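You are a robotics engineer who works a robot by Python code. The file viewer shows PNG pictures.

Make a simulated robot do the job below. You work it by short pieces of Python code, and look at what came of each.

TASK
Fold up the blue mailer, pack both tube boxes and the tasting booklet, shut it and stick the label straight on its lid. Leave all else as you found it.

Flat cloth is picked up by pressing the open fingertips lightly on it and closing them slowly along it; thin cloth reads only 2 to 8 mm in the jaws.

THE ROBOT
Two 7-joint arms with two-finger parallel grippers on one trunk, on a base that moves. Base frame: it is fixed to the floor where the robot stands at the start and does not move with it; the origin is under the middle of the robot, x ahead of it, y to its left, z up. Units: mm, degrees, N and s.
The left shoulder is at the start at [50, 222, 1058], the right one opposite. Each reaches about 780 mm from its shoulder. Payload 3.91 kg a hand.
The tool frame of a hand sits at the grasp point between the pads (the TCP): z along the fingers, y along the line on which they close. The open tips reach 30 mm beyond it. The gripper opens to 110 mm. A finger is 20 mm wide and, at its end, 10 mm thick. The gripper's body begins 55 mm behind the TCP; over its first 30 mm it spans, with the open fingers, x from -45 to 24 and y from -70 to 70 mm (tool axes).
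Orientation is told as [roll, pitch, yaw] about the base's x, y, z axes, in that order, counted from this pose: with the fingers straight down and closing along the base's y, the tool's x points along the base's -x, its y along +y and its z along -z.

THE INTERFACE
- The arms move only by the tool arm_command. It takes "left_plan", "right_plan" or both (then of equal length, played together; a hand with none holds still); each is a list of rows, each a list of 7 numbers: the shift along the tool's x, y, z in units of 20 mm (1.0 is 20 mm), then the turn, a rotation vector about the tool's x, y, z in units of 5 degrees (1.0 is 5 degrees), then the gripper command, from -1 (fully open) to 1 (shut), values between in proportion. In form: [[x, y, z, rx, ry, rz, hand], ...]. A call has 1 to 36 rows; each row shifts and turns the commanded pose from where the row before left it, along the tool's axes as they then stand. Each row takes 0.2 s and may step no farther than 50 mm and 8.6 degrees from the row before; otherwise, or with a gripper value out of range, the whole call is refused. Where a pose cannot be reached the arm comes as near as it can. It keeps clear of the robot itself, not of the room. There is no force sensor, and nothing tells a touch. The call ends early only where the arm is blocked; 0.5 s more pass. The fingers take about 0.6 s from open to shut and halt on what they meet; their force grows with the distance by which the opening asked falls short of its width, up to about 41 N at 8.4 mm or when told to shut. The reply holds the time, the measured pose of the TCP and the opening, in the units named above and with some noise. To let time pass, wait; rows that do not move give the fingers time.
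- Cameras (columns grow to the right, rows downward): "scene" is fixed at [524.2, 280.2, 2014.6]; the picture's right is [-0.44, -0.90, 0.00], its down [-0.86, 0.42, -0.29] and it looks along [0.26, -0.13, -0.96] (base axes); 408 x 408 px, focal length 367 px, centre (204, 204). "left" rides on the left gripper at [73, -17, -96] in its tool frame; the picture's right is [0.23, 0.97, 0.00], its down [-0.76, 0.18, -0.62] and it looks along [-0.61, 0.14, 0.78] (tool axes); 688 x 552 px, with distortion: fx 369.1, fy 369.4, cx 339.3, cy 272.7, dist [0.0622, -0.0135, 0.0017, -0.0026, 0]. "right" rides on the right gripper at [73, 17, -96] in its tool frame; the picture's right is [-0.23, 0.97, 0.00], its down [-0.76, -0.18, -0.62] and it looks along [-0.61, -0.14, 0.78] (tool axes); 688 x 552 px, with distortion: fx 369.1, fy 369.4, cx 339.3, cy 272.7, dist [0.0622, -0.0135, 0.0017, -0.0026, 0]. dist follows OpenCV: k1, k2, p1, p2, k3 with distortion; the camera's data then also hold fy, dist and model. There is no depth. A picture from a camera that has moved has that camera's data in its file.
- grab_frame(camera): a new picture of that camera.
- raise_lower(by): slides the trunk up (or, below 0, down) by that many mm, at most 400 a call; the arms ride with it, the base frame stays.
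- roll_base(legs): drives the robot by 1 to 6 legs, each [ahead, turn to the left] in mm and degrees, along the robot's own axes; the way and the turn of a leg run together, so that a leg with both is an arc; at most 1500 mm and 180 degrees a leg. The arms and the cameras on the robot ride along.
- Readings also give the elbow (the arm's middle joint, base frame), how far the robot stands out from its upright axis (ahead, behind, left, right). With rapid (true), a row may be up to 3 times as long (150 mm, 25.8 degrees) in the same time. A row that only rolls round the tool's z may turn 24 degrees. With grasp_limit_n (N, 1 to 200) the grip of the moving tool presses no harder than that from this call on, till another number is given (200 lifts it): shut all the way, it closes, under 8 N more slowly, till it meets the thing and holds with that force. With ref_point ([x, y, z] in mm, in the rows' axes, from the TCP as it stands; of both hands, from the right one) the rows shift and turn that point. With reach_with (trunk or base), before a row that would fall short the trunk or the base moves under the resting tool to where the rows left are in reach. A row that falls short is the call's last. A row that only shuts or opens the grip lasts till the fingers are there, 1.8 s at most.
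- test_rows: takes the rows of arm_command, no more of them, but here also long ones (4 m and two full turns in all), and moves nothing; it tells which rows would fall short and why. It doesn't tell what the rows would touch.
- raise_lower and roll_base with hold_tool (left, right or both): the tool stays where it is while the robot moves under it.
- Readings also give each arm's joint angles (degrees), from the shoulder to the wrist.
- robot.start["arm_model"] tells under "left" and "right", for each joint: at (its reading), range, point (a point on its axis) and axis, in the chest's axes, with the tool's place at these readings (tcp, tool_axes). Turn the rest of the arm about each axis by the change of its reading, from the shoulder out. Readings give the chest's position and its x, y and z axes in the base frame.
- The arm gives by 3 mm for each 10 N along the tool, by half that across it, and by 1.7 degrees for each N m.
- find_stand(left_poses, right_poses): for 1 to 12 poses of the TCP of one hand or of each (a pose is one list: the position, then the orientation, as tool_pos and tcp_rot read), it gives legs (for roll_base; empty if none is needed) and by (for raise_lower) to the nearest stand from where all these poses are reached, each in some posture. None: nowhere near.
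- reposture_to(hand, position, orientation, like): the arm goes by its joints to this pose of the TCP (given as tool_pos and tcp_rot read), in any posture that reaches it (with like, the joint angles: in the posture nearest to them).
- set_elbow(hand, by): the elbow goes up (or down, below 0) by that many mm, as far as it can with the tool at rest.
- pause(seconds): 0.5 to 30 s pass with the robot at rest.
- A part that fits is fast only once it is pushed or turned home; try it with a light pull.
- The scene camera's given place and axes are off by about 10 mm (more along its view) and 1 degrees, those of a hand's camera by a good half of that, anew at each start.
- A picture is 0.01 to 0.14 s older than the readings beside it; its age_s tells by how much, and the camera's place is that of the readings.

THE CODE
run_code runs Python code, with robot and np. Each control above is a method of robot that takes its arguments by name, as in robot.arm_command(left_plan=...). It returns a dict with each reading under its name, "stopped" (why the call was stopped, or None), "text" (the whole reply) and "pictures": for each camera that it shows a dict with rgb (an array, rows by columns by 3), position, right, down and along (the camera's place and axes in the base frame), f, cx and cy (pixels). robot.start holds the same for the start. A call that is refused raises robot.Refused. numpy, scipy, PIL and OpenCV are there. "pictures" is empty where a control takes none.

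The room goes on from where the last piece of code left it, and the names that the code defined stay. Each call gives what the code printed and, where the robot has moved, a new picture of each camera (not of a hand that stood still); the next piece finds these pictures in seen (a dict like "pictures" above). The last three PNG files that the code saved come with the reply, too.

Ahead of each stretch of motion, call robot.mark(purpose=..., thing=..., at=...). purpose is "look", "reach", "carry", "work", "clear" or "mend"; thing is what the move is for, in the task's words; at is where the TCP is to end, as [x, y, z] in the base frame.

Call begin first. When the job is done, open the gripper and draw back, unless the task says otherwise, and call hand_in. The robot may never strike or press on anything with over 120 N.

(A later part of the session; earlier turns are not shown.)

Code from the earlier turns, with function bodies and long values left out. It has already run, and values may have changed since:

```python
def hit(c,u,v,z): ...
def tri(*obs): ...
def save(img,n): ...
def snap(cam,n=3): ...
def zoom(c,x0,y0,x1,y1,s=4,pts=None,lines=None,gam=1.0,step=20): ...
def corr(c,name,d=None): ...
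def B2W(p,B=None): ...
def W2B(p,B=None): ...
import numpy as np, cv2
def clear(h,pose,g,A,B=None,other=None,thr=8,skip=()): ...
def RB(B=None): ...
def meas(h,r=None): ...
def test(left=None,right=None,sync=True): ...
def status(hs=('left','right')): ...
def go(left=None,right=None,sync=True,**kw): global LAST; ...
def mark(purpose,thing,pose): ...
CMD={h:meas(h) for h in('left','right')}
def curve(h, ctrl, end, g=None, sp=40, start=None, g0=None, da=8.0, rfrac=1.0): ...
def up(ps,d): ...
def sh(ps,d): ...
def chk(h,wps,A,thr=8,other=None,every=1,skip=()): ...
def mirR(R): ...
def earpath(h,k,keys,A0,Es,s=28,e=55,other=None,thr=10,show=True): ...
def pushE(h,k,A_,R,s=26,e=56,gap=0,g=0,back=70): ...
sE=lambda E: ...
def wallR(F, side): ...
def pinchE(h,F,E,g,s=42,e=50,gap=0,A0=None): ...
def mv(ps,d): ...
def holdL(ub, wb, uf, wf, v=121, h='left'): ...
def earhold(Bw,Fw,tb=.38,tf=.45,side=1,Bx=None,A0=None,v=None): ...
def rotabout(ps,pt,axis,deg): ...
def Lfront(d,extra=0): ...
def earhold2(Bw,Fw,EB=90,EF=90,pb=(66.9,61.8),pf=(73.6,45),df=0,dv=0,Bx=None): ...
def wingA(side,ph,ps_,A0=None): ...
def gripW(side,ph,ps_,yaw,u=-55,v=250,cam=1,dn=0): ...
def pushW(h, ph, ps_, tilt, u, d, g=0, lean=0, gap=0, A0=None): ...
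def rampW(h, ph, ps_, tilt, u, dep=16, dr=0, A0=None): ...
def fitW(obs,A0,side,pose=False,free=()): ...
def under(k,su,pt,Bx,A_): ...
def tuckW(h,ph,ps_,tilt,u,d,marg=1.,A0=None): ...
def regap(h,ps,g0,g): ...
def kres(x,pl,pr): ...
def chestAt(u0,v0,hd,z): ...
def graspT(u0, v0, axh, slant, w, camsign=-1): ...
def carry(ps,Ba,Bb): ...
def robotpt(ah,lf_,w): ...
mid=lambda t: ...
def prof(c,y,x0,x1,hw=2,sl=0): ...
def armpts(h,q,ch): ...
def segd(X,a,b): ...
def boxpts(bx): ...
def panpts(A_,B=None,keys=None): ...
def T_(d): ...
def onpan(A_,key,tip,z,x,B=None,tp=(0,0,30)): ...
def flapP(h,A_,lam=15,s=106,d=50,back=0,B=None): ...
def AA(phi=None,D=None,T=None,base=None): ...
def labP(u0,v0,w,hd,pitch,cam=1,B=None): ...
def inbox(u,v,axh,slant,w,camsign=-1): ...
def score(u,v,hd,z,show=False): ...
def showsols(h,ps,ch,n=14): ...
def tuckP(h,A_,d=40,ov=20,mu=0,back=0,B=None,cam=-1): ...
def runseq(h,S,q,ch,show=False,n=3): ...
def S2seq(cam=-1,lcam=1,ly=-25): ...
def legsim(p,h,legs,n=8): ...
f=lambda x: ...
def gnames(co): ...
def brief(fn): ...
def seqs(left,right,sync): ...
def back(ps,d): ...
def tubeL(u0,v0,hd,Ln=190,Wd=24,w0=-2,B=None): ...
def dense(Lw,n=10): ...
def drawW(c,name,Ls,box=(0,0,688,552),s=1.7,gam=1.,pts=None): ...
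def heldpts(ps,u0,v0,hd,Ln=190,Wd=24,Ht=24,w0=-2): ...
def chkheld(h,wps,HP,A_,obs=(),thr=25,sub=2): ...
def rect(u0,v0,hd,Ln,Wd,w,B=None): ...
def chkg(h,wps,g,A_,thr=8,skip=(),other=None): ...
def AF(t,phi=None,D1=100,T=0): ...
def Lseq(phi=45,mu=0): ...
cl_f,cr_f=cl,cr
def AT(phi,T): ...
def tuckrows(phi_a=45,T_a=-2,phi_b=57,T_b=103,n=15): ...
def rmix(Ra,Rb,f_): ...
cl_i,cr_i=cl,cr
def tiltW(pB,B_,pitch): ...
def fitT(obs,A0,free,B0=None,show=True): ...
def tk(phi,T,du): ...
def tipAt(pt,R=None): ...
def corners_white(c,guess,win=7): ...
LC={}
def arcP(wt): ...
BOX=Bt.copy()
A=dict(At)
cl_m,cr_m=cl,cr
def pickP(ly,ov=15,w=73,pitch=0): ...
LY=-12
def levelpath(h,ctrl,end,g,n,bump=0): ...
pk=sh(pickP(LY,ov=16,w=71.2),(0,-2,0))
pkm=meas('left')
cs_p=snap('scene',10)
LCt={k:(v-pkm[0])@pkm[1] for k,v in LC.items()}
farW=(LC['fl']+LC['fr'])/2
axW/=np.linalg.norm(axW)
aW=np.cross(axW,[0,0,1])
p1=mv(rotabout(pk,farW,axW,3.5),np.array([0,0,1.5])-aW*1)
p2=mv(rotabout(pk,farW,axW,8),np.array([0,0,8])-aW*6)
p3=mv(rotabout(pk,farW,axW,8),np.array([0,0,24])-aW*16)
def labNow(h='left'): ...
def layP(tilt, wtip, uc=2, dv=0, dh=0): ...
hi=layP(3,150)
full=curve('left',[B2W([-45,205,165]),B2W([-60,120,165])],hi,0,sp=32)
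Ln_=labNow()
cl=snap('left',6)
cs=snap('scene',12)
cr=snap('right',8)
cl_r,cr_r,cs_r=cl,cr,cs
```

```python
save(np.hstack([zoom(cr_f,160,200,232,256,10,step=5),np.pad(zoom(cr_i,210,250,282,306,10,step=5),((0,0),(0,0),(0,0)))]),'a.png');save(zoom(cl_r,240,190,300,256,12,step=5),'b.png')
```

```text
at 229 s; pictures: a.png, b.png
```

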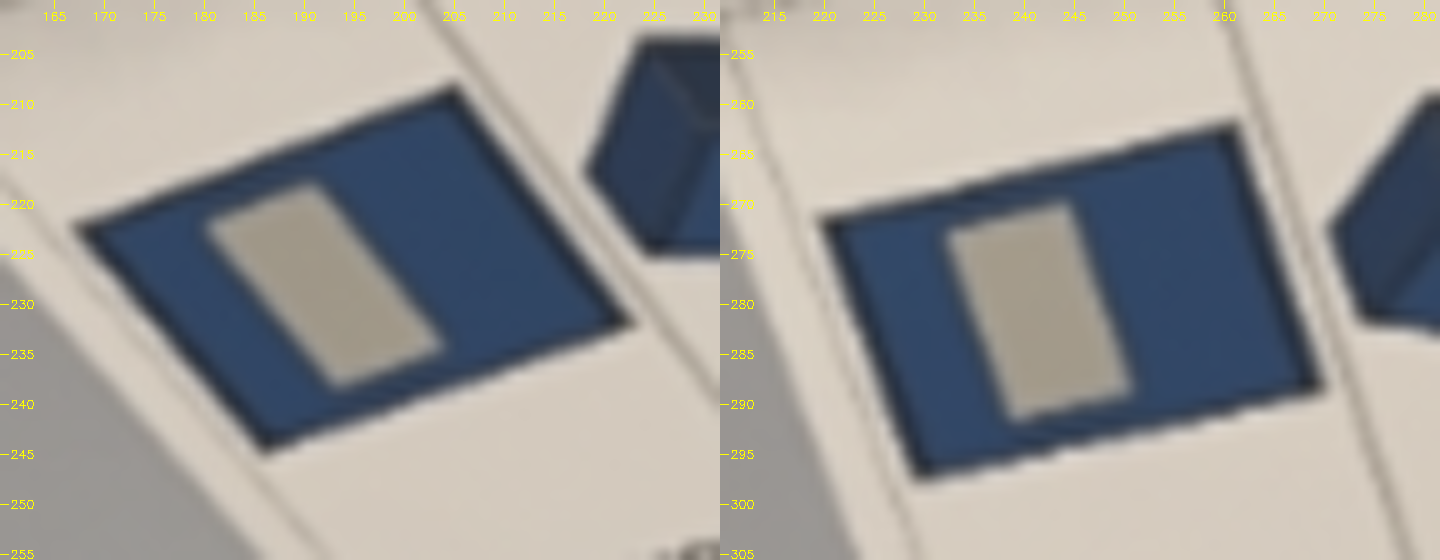

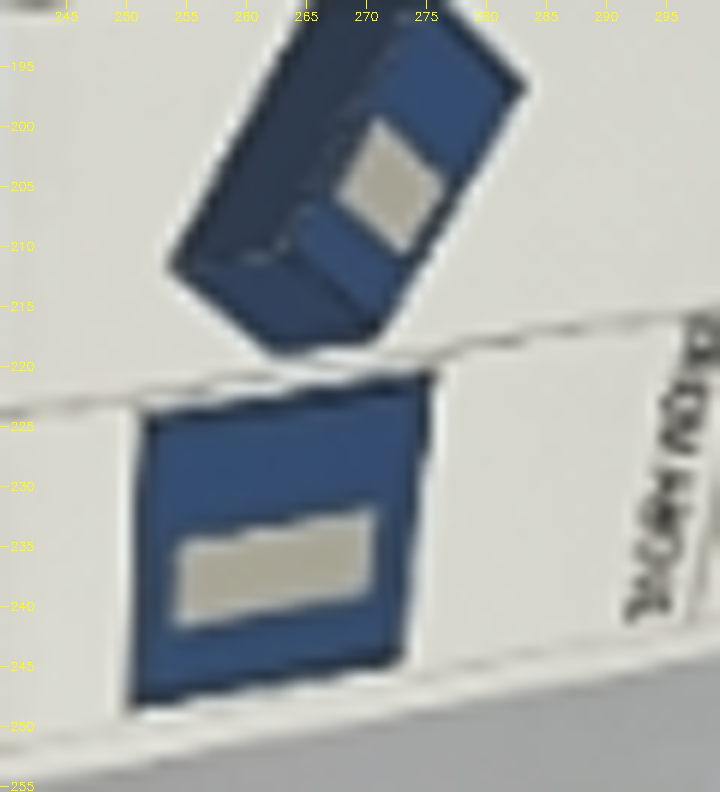

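```python
dstB=np.float32([[-81,-127],[-81,127],[81,127],[81,-127]])
for bx_,lb_ in [([(70,228),(458,82),(637,327),(264,457)],[(204,222),(315,181),(447,348),(335,391)]),([(815,217),(1238,120),(1326,391),(917,486)],[(945,232),(1070,202),(1134,393),(1012,424)]),([(126,715),(138,409),(437,367),(405,666)],[(173,631),(179,541),(377,508),(369,594)])]:
    H_=cv2.getPerspectiveTransform(np.float32(bx_),dstB);Q=cv2.perspectiveTransform(np.float32(lb_)[None],H_)[0];print(Q.round(1).tolist(),'centre',Q.mean(0).round(1))
# lid edges and label corners in the right camera
def edgefit(c,p0_,p1_,n=25,half=5,ch=None):
    img=c['rgb'].astype(np.float32);p0_,p1_=np.array(p0_,float),np.array(p1_,float);d_=(p1_-p0_)/np.linalg.norm(p1_-p0_);nn=np.array([-d_[1],d_[0]]);out=[]
    for t in np.linspace(0,1,n):
        s_=np.arange(-half,half+.01,.25);Pp=(p0_+(p1_-p0_)*t+s_[:,None]*nn).astype(np.float32)
        v_=cv2.remap(img,Pp[None,:,0],Pp[None,:,1],cv2.INTER_LINEAR)[0];g_=np.linalg.norm(np.diff(v_,axis=0),axis=1);g_=np.maximum(g_-.5*g_.max(),0)
        out.append(p0_+(p1_-p0_)*t+nn*((s_[:-1]+.125)@g_/g_.sum()))
    return np.array(out)
def lineB(c,name,px,w):
    cc_=corr(c,name);Q=np.array([W2B(hit(cc_,x_,y_,782+w)) for x_,y_ in px])[:,:2];m=Q.mean(0);d_=np.linalg.svd(Q-m)[2][0]
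    return m.round(1),round((np.degrees(np.arctan2(d_[1],d_[0]))+45)%90-45,2),np.abs((Q-m)@[-d_[1],d_[0]]).max().round(1)
print('lid back',lineB(cr_m,'right',edgefit(cr_m,(233,4),(308,226)),81))
print('lid front',lineB(cr_m,'right',edgefit(cr_m,(594.5,4),(548.5,282),half=3),80))
print('left gap',lineB(cr_m,'right',edgefit(cr_m,(418,309.3),(540,289.5),half=3),80.5))
print('label near edge',lineB(cr_r,'right',np.vstack([edgefit(cr_r,(618,117),(605,176),10),edgefit(cr_r,(586.5,254),(581,278),6)]),152.5))
print('label right edge',lineB(cr_r,'right',edgefit(cr_r,(525,131.5),(612,113.5)),151.8),'left edge',lineB(cr_r,'right',edgefit(cr_r,(505,290),(548,285)),151.5))
Ln_=labNow();print({k:W2B(v).round(1) for k,v in Ln_.items()})
```

```text
[[-58.5, -55.599998474121094], [-58.29999923706055, 17.799999237060547], [55.599998474121094, 18.600000381469727], [57.599998474121094, -59.099998474121094]] centre [ -0.9 -19.6]
[[-56.79999923706055, -58.20000076293945], [-57.5, 17.399999618530273], [56.70000076293945, 16.0], [58.20000076293945, -59.900001525878906]] centre [  0.1 -21.2]
[[-56.599998474121094, -59.79999923706055], [-55.79999923706055, 16.0], [54.70000076293945, 17.700000762939453], [54.900001525878906, -56.0]] centre [ -0.7 -20.5]
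lid back (array([ 78.8, -41.1]), np.float64(0.12), np.float64(0.1))
lid front (array([-74.,  12.]), np.float64(0.08), np.float64(0.8))
left gap (array([-27.5, 111.3]), np.float64(0.12), np.float64(0.5))
label near edge (array([-49.5,  -4.5]), np.float64(0.05), np.float64(0.2))
label right edge (array([-34.4, -36.3]), np.float64(-1.33), np.float64(0.1)) left edge (array([-27.5,  37.6]), np.float64(-2.61), np.float64(0.2))
{'nr': array([-53.4, -37.2, 151.3]), 'nl': array([-53.9,  37.2, 151.8]), 'fl': array([ 57. ,  37.2, 146.8]), 'fr': array([ 59.6, -36.6, 146.5])}
at 229 s; pictures: none, as the robot has not moved
```

```python
ccl,ccr,ccs=corr(cl_r,'left'),corr(cr_r,'right'),corr(cs_r,'scene')
X_,e_=tri((ccl,295.7,154.5),(ccr,315.6,150.8));print('far right',W2B(X_).round(1),np.round(e_,1))
X2,e_=tri((ccl,367.5,166),(ccr,580,281.5));print('near left',W2B(X2).round(1),np.round(e_,1))
for w_ in(78,81): print(w_,'notch',[W2B(hit(corr(cr_m,'right'),x_,y_,782+w_-3)).round(1) for x_,y_ in((596.5,101),(586.5,144))],'gap corner',W2B(hit(corr(cr_m,'right'),547.5,288.5,782+w_)).round(1))
print('scene gaps',[W2B(hit(ccs,x_,y_,782+80)).round(1) for x_,y_ in((226.2,196),(236.8,238),(294.6,185),(305.6,222))])
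print('scene label near',[W2B(hit(ccs,x_,y_,782+152)).round(1) for x_,y_ in((260.4,221.2),(284.8,216.4))])
m=meas('left');frT=(X_-m[0])@m[1];print('far right in tool',frT.round(1),'flat',LCt['fr'].round(1))
```

```text
far right [ 55.6 -35.5 120.2] [0.1 0.1]
near left [-50.   38.4 151.8] [0.1 0.1]
78 notch [array([-85.9, -12. ,  75. ]), array([-85.3,  10.3,  75. ])] gap corner [-76.1 113.6  78. ]
81 notch [array([-84.2, -13.2,  78. ]), array([-83.6,   8.8,  78. ])] gap corner [-74.5 110.6  81. ]
scene gaps [array([ 72.6, 116.9,  80. ]), array([-74.1, 116.2,  80. ]), array([  61.6, -118.5,   80. ]), array([ -70.2, -117.3,   80. ])]
scene label near [array([-51.5,  42.1, 152. ]), array([-52.7, -35.7, 152. ])]
far right in tool [-15.1 -25.8 128.7] flat [-15.6   0.7 131.4]
at 229 s; pictures: none, as the robot has not moved
```

```python
tchL=sh(CMD['left'],(1.7,-23.9,-39.7));preL=up(tchL,5)
wp=curve('left',[sh(CMD['left'],(1.7,-22,-12))[0]],preL,0,sp=22)
mark('carry','label',sh(tchL,(-4.5,0,-16)))
go(left=wp)
cl=snap('left',6);cs=snap('scene',12);cr=snap('right',8);cl_s,cr_s,cs_s=cl,cr,cs
save(zoom(cl,100,0,480,340,3.2,gam=.7),'l.png');save(zoom(cr,200,0,688,350,2.8,gam=.8),'r.png')
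```

```text
left joints allow a turn about the tool's z of: [220.0, -110.0]
t 230.1 rows 3
left tcpB [-64.5 -15.8 117.3] meas-cmd [-0.3  2.   0.5] rot [0.2 0.1 0. ] g 0.6 q [30.5, -1.4, -84.0, 82.7, -57.1, -73.1, 1.7]
at 230 s; pictures: scene, left, l.png, r.png
```

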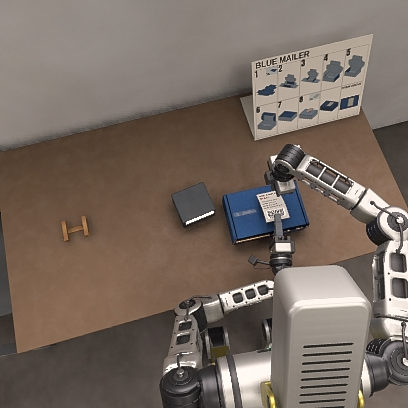

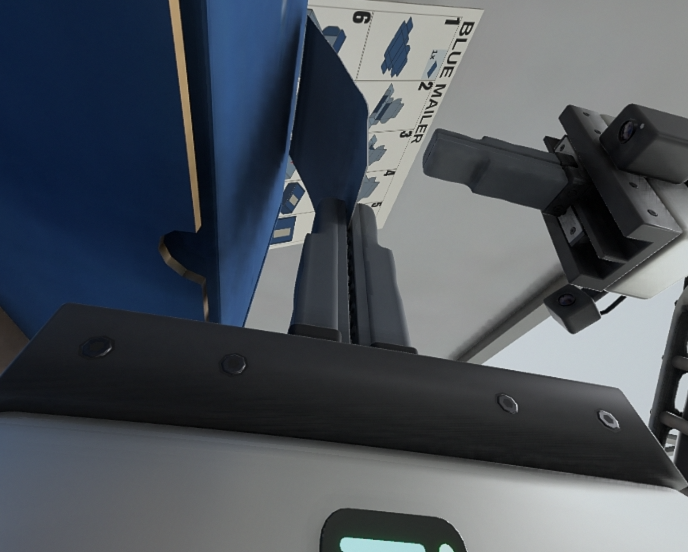

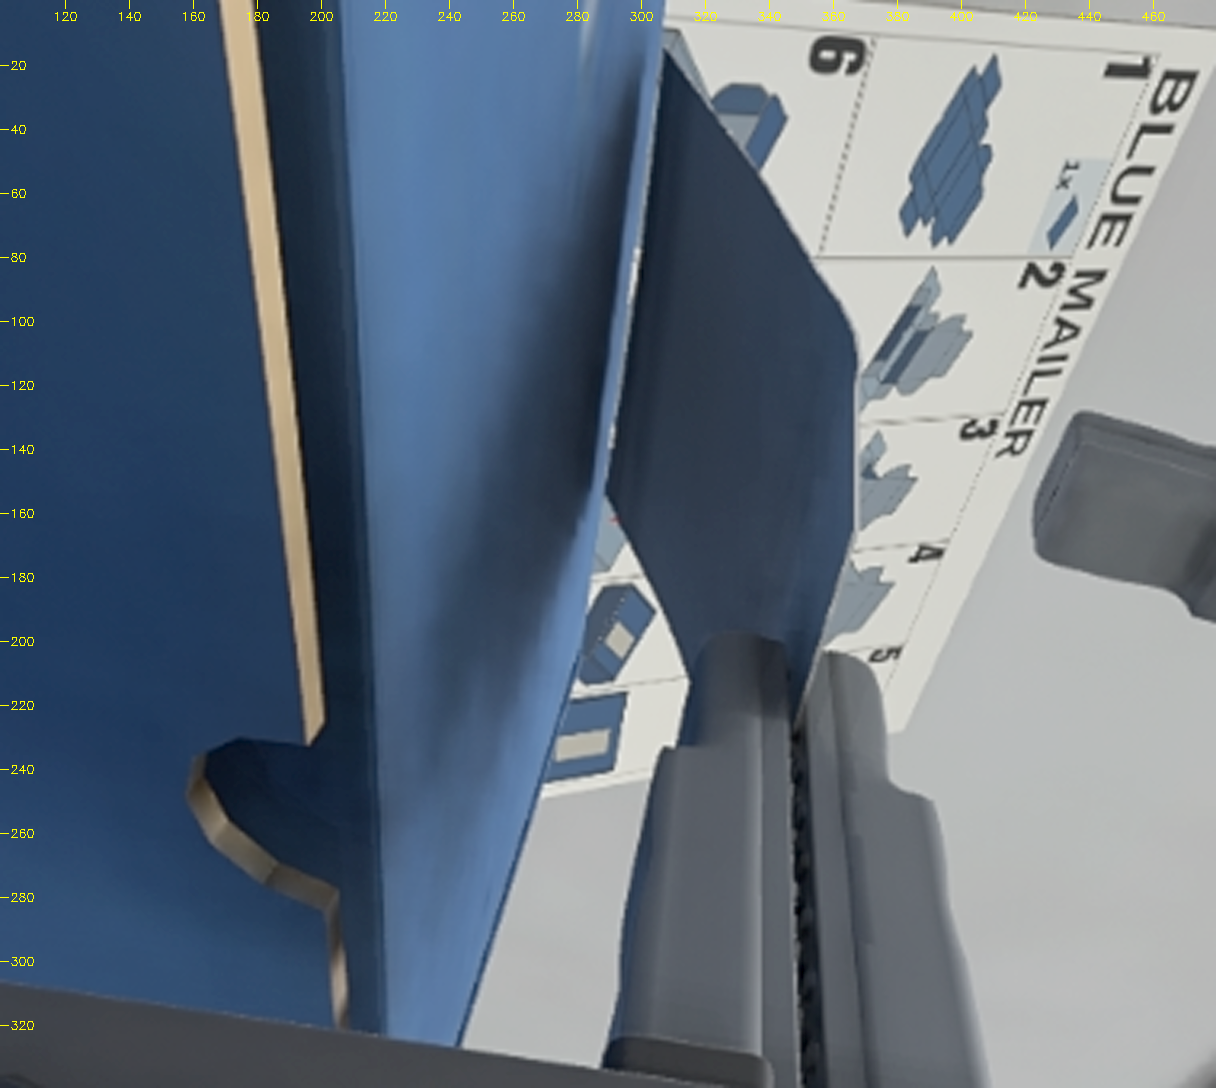

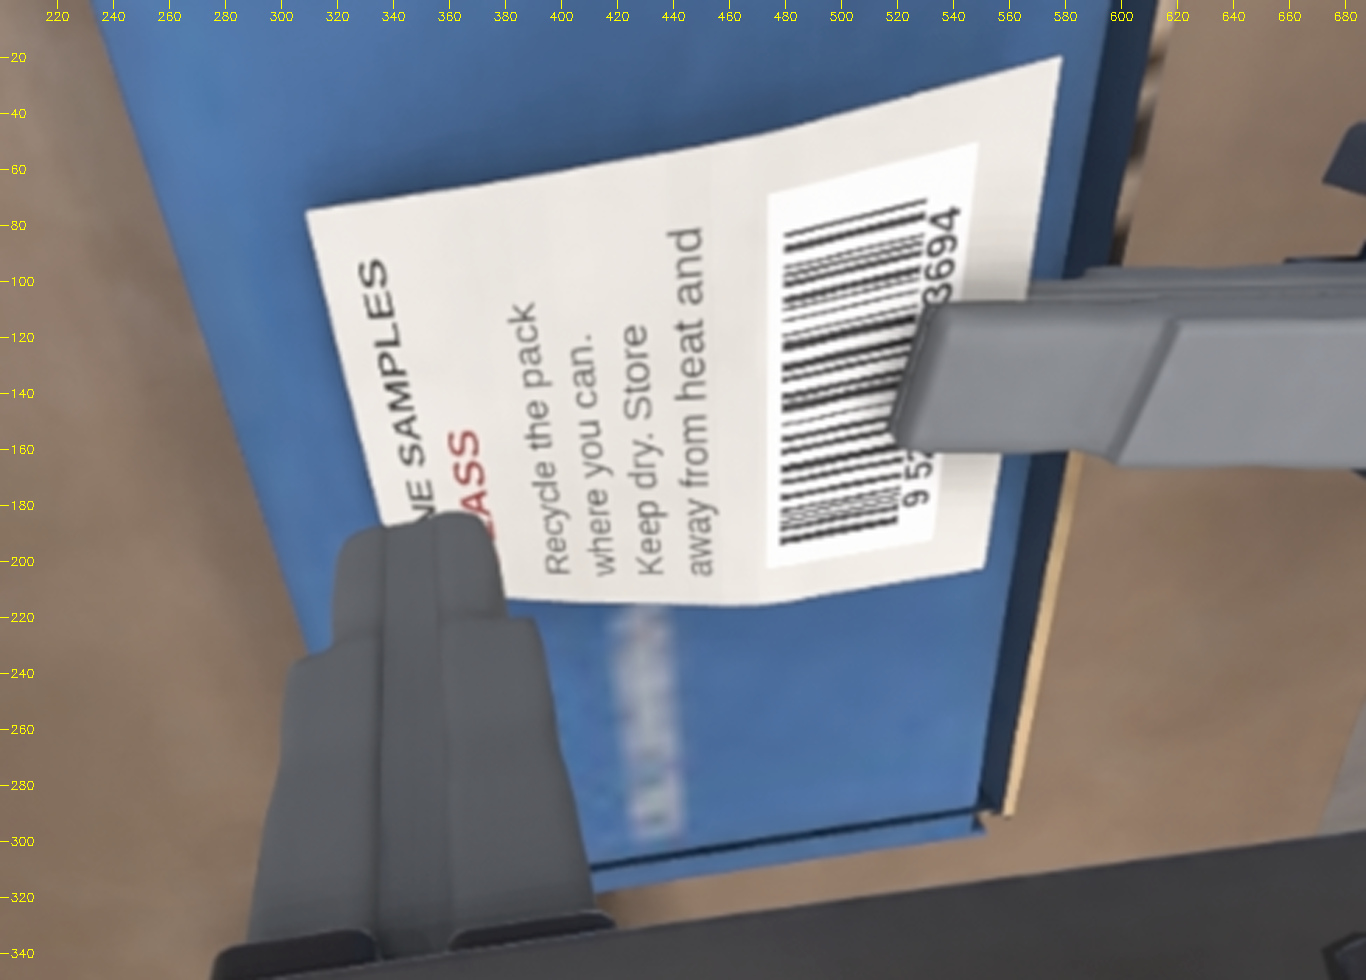

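```python
ccl,ccr=corr(cl_s,'left'),corr(cr_s,'right')
X_,e_=tri((ccl,289,153.8),(ccr,308.6,75.2));print('far right',W2B(X_).round(1),np.round(e_,1))
X2,e_=tri((ccl,367.5,166),(ccr,550.8,202));print('near left',W2B(X2).round(1),np.round(e_,1))
print('lid back',lineB(cr_s,'right',edgefit(cr_s,(233,4),(308,226)),80.5))
print('label far',lineB(cr_s,'right',edgefit(cr_s,(309.7,80),(335,182)),81.5))
print('label near',lineB(cr_s,'right',np.vstack([edgefit(cr_s,(578,24),(568,94),10),edgefit(cr_s,(556.3,166),(551.5,198),6)]),W2B(X2)[2]))
print('corner',W2B(hit(ccr,308.6,75.2,782+81.5)).round(1),'left gap',lineB(cr_s,'right',edgefit(cr_s,(418,309.3),(540,289.5),half=3),80.5))
```

```text
far right [ 54.2 -59.2  81.7] [0.9 0.9]
near left [-49.5  14.6 117.9] [0.7 0.7]
lid back (array([ 79.1, -41. ]), np.float64(0.09), np.float64(0.1))
label far (array([ 55. , -30.9]), np.float64(-0.27), np.float64(0.1))
label near (array([-49.4, -26.9]), np.float64(0.08), np.float64(0.2))
corner [ 54.7 -58.3  81.5] left gap (array([-26.3, 111.1]), np.float64(-0.0), np.float64(0.3))
at 230 s; pictures: none, as the robot has not moved
```

```python
c0_=CMD['left'];tip0=c0_[0]+c0_[1]@[0,0,30];print(W2B(tip0).round(1))
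def lay(du,dw,tl): return sh(rotabout(c0_,tip0,RB()@[0,1,0],tl),(du,-.6,dw))
lw=[(lay(-2.3,-7,1.7),0,-1),(lay(-4.2,-14,3.4),0,-1),(lay(-5.3,-20,5),0,-1)]
def rP(u,w): return inbox(u,-22,90,0,w)
rw=[(rP(42,128),0,-1),(rP(42,102),0,-1),(rP(42,88),0,-1)]
print(clear('left',lw[-1][0],0,A,thr=10,other=(rw[-1][0],0)),clear('left',lw[-1][0],6,A,thr=10))
mark('work','label',rP(42,80))
go(left=lw,right=rw)
cl=snap('left',6);cs=snap('scene',8);cr=snap('right',6)
save(zoom(cl,100,0,480,340,3.2,gam=.7),'l.png');save(zoom(cr,100,0,688,350,2.3,gam=.8),'r.png')
```

```text
[-34.9 -24.2 115.3]
{'f-:F': 8.6, 'f-:lid': 3.5, 'f-:T': 5.2} {'f-:F': 5.6, 'f-:lid': 0.5, 'f-:T': 2.2}
left joints allow a turn about the tool's z of: [220.0, -90.0]
right joints allow a turn about the tool's z of: [220.0, -120.0]
t 231.2 rows 3
left tcpB [-69.8 -15.3 100.9] meas-cmd [-0.6  3.2  1.5] rot [0.1 0.2 0. ] g 0.6 q [29.0, -1.6, -82.9, 82.5, -53.7, -72.2, 0.9]
right tcpB [ 41.1 -22.5 118.2] meas-cmd [-0.9 -0.5  0.2] rot [-0.   0.2  0. ] g 0.0 q [78.6, 19.3, -90.6, 63.4, 82.4, -81.4, -48.9]
at 231 s; pictures: scene, right, left, l.png, r.png
```

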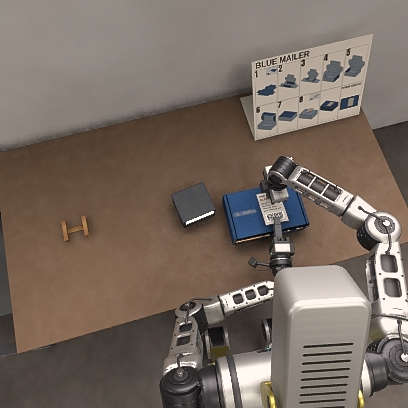

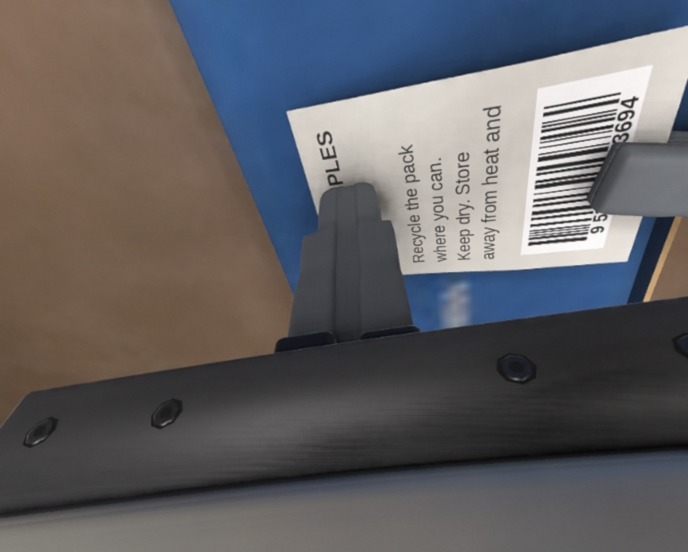

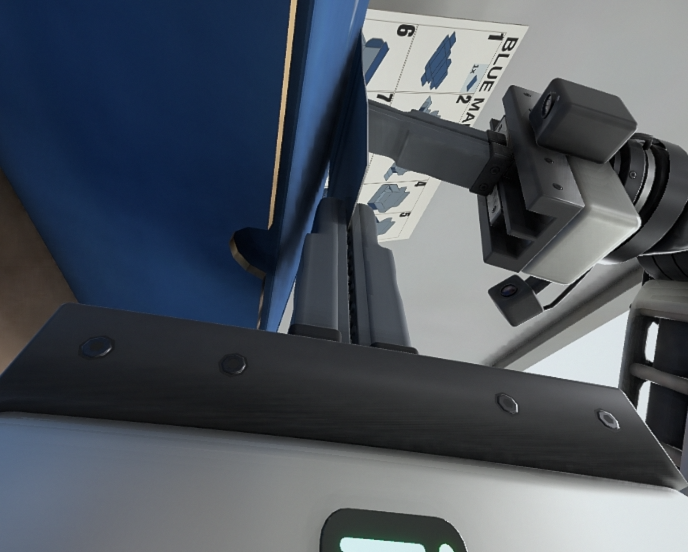

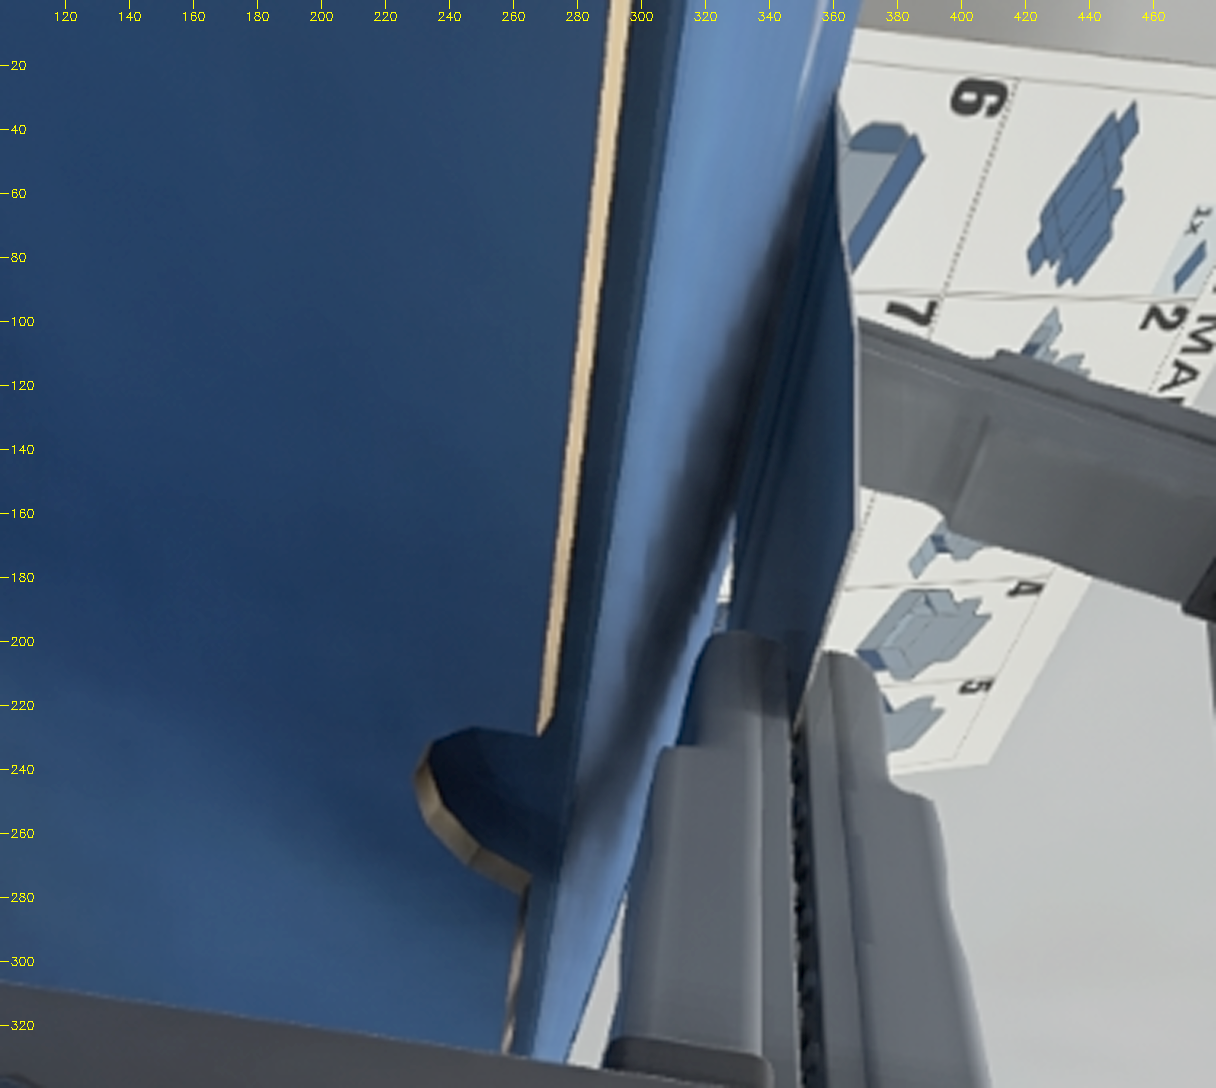

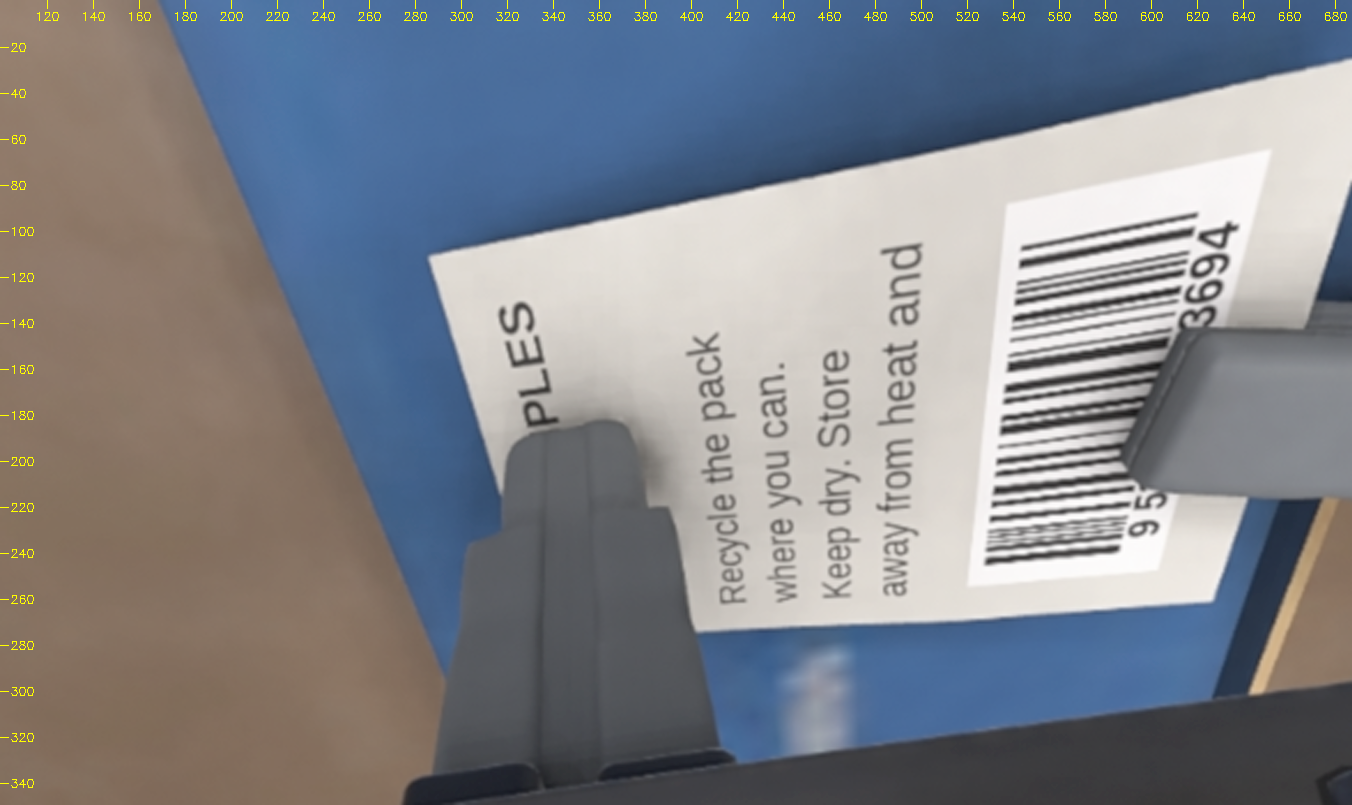

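```python
cl0=cl
go(right=[(rP(44,83),0,-1),(rP(44,79),0,-1),(None,0,-1)])
cl=snap('left',6);cr=snap('right',6)
save(np.hstack([zoom(cl0,220,0,400,340,3.5,gam=.6),zoom(cl,220,0,400,340,3.5,gam=.6)]),'l.png');save(zoom(cr,100,0,688,350,2.3,gam=.8),'r.png');status()
```

```text
right joints allow a turn about the tool's z of: [220.0, -120.0]
t 232.0 rows 3
right tcpB [ 44.2 -22.8 109.8] meas-cmd [ 0.2 -0.8  0.8] rot [-0.1  0.2 -0.2] g 0.0 q [78.6, 18.4, -92.5, 61.5, 83.4, -79.7, -49.6]
left tcpB [-69.1 -17.6  99.9] meas-cmd [0.2 0.9 0.5] rot [0.1 0.2 0. ] g 0.6 q [29.0, -1.7, -83.0, 82.1, -53.8, -72.1, 1.2]
right tcpB [ 44.2 -22.8 109.8] meas-cmd [ 0.2 -0.8  0.8] rot [-0.1  0.2 -0.2] g 0.0 q [78.6, 18.4, -92.5, 61.5, 83.4, -79.7, -49.6]
at 232 s; pictures: scene, right, l.png, r.png
```

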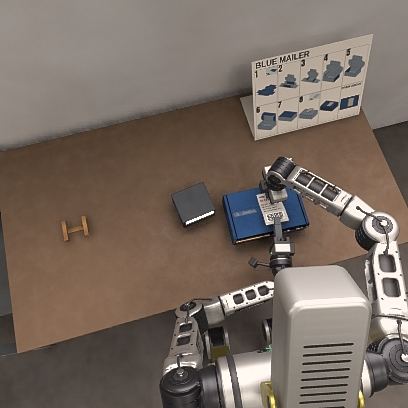

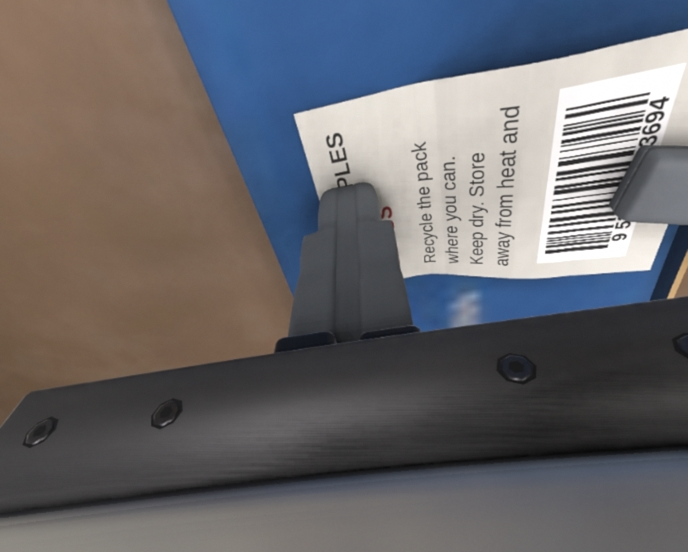

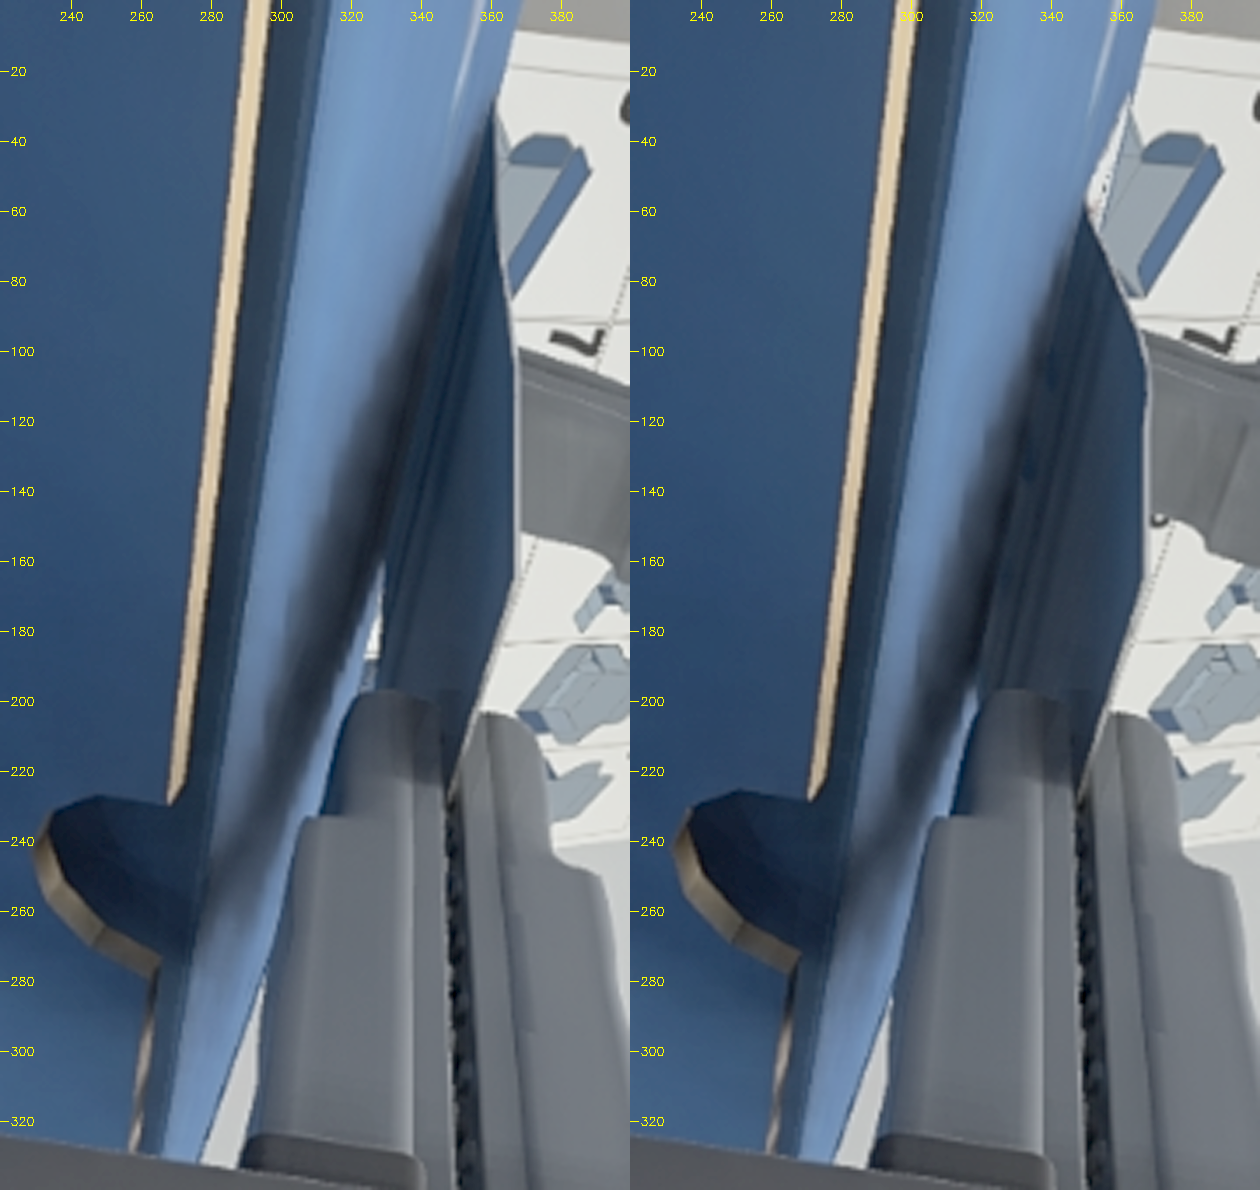

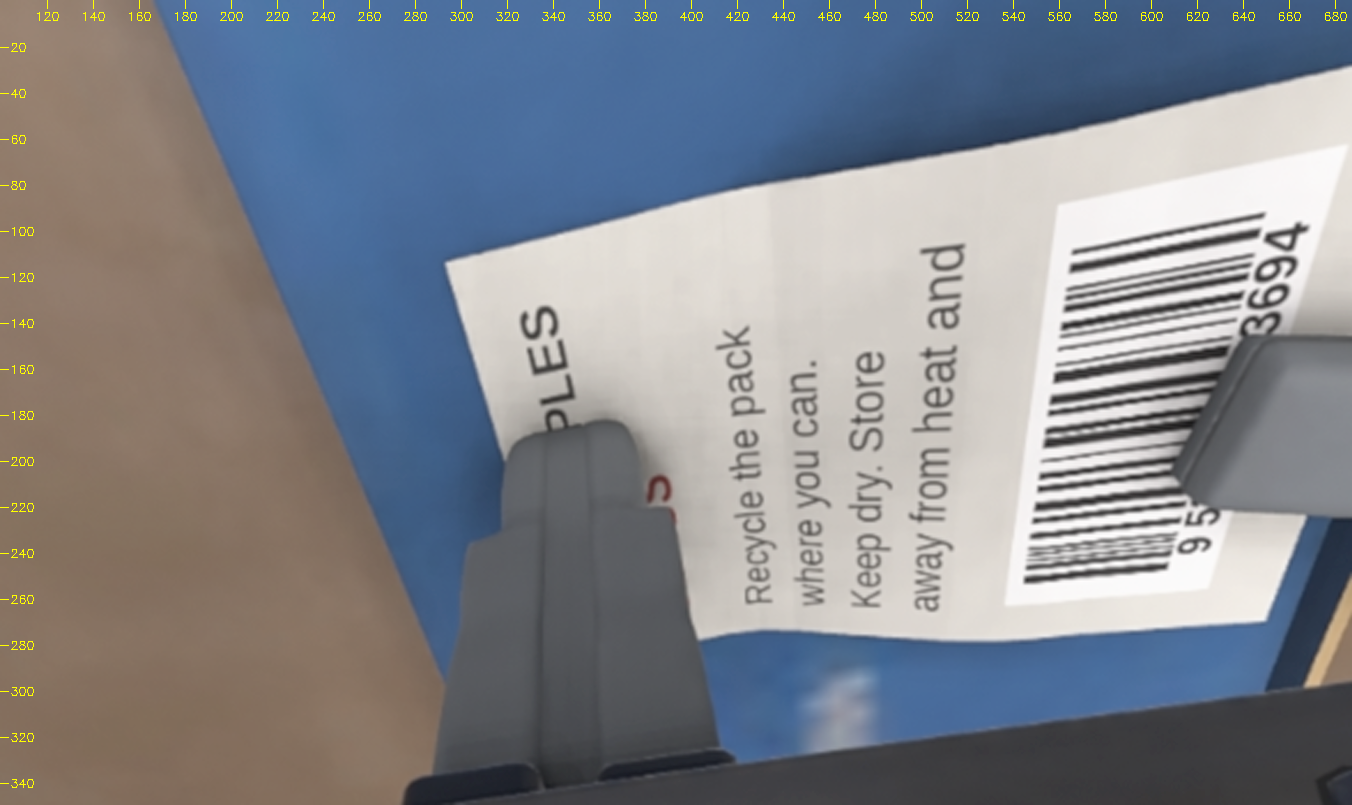

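```python
go(right=[(rP(44,77.6),0,-1)])
c1_=CMD['left']
restL=sh(c1_,(-75,70,22))
wl=[(sh(c1_,(-12,0,.5)),7,-1),(sh(c1_,(-34,0,1.5)),7,-1)]+curve('left',[sh(c1_,(-70,5,6))[0]],restL,40,sp=42,start=sh(c1_,(-34,0,1.5)),g0=7)
chk('left',wl[1:],A,thr=6);test(left=wl)
mark('clear','label',restL)
go(left=[(up(c1_,.5),7,-1)]+wl,grasp_limit_n=200)
cl=snap('left',6);cr=snap('right',6);cs=snap('scene',8)
save(zoom(cl,160,0,480,340,3.5,gam=.6),'l.png');save(zoom(cr,100,0,688,350,2.3,gam=.8),'r.png');status()
```

```text
right joints allow a turn about the tool's z of: [220.0, -120.0]
t 232.4 rows 1
right tcpB [ 44.2 -22.8 109.8] meas-cmd [ 0.2 -0.8  2.2] rot [-0.1  0.2 -0.2] g 0.0 q [78.6, 18.4, -92.5, 61.6, 83.4, -79.6, -49.6]
  left 0 {'f-:lid': 2.9, 'f-:T': 3.4}
5 rows: every row is in reach
left joints allow a turn about the tool's z of: [230.0, -70.0]
t 234.4 rows 6
left tcpB [-145.1   53.4  124.2] meas-cmd [-0.9  1.9  2.8] rot [0.2 0.  0. ] g 40.3 q [22.3, 12.0, -87.7, 107.4, -58.1, -82.4, -5.4]
left tcpB [-145.1   53.4  124.2] meas-cmd [-0.9  1.9  2.8] rot [0.2 0.  0. ] g 40.3 q [22.3, 12.0, -87.7, 107.4, -58.1, -82.4, -5.4]
right tcpB [ 44.2 -22.9 109.7] meas-cmd [ 0.2 -0.9  2.1] rot [-0.1  0.2 -0.2] g 0.0 q [78.6, 18.5, -92.4, 61.6, 83.4, -79.6, -49.6]
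at 234 s; pictures: scene, left, l.png, r.png
```

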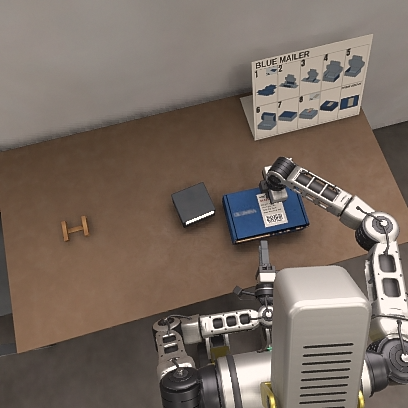

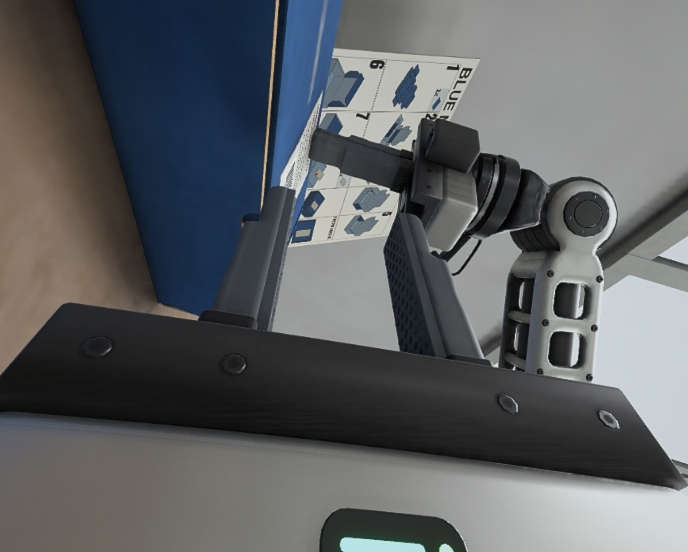

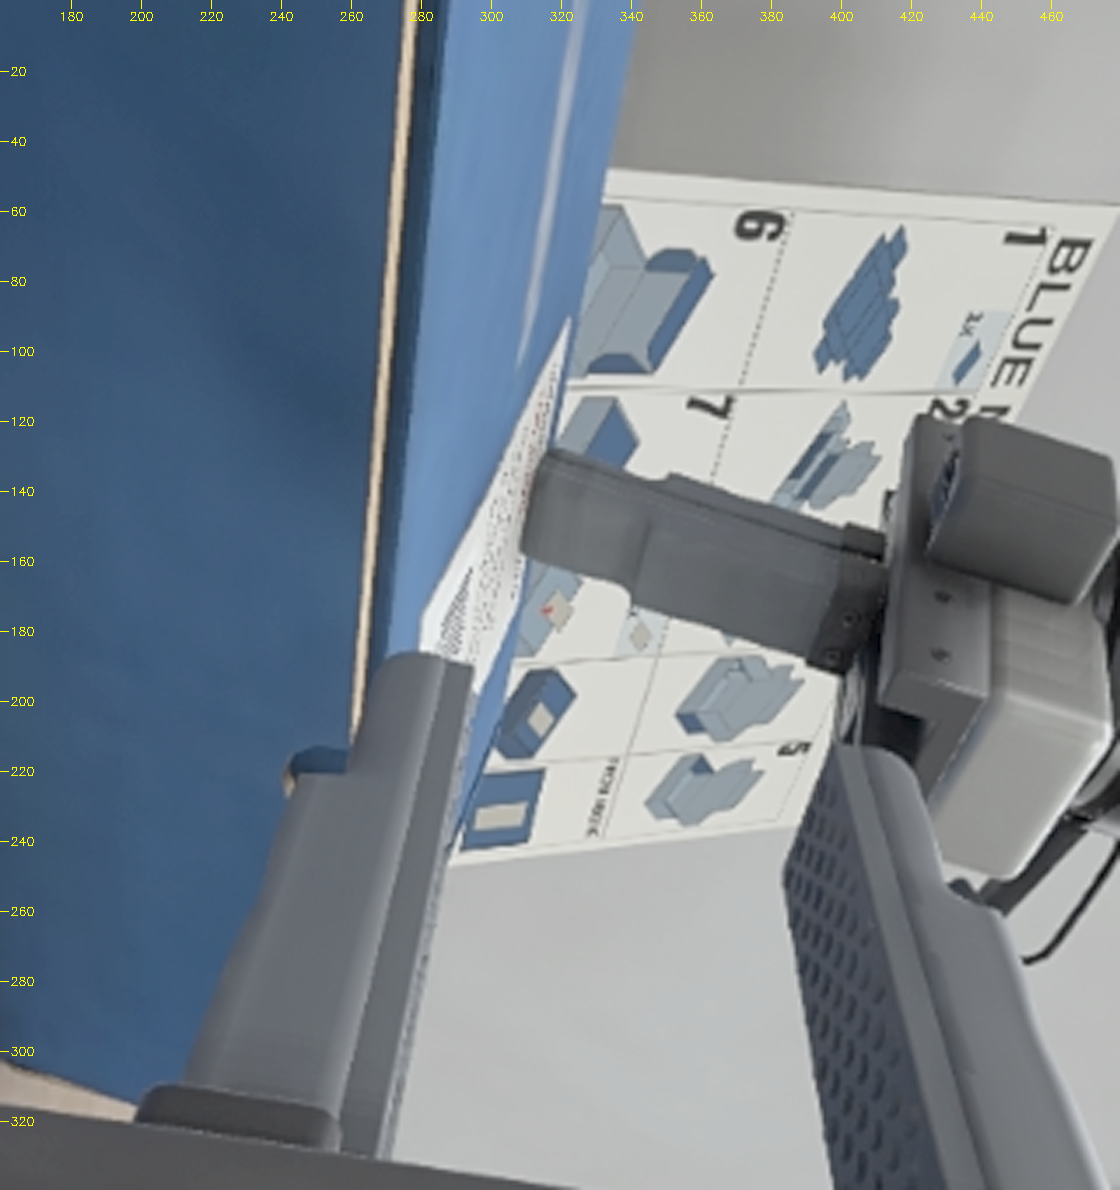

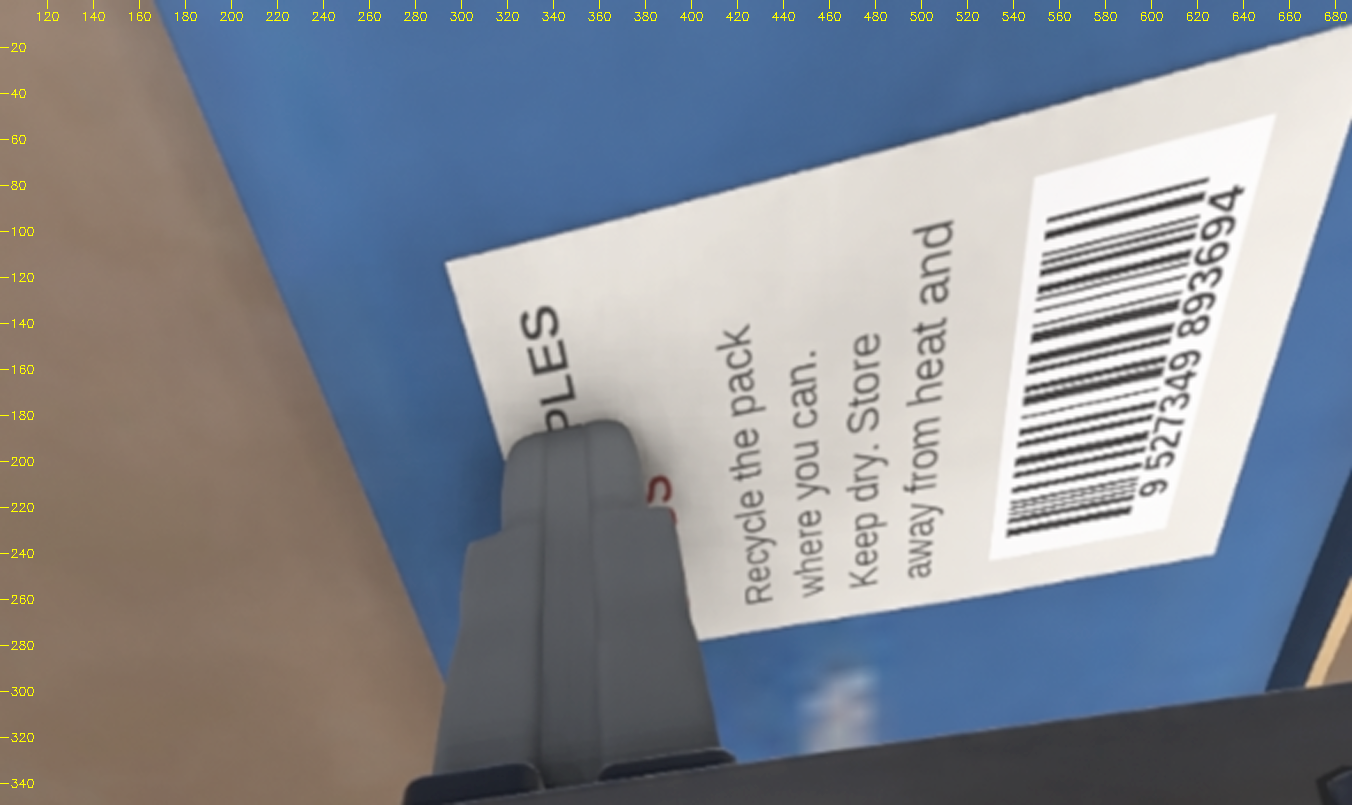

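```python
cl0,cr0=cl,cr
mark('work','label',rP(-45,76))
go(right=[(rP(30,77.4),0,-1),(rP(14,77),0,-1),(rP(-2,76.6),0,-1),(None,0,-1)])
cl=snap('left',6);cr=snap('right',6)
save(np.hstack([zoom(cl0,220,0,380,300,4,gam=.6),zoom(cl,220,0,380,300,4,gam=.6)]),'l.png');save(zoom(cr,0,0,688,350,2,gam=.8),'r.png')
```

```text
right joints allow a turn about the tool's z of: [210.0, -130.0]
t 235.6 rows 4
right tcpB [ -1.3 -22.6 108.9] meas-cmd [ 0.7 -0.6  2.3] rot [-0.1 -0.2 -0.1] g 0.0 q [77.9, 26.0, -92.9, 78.6, 80.6, -79.7, -39.9]
at 236 s; pictures: scene, right, l.png, r.png
```

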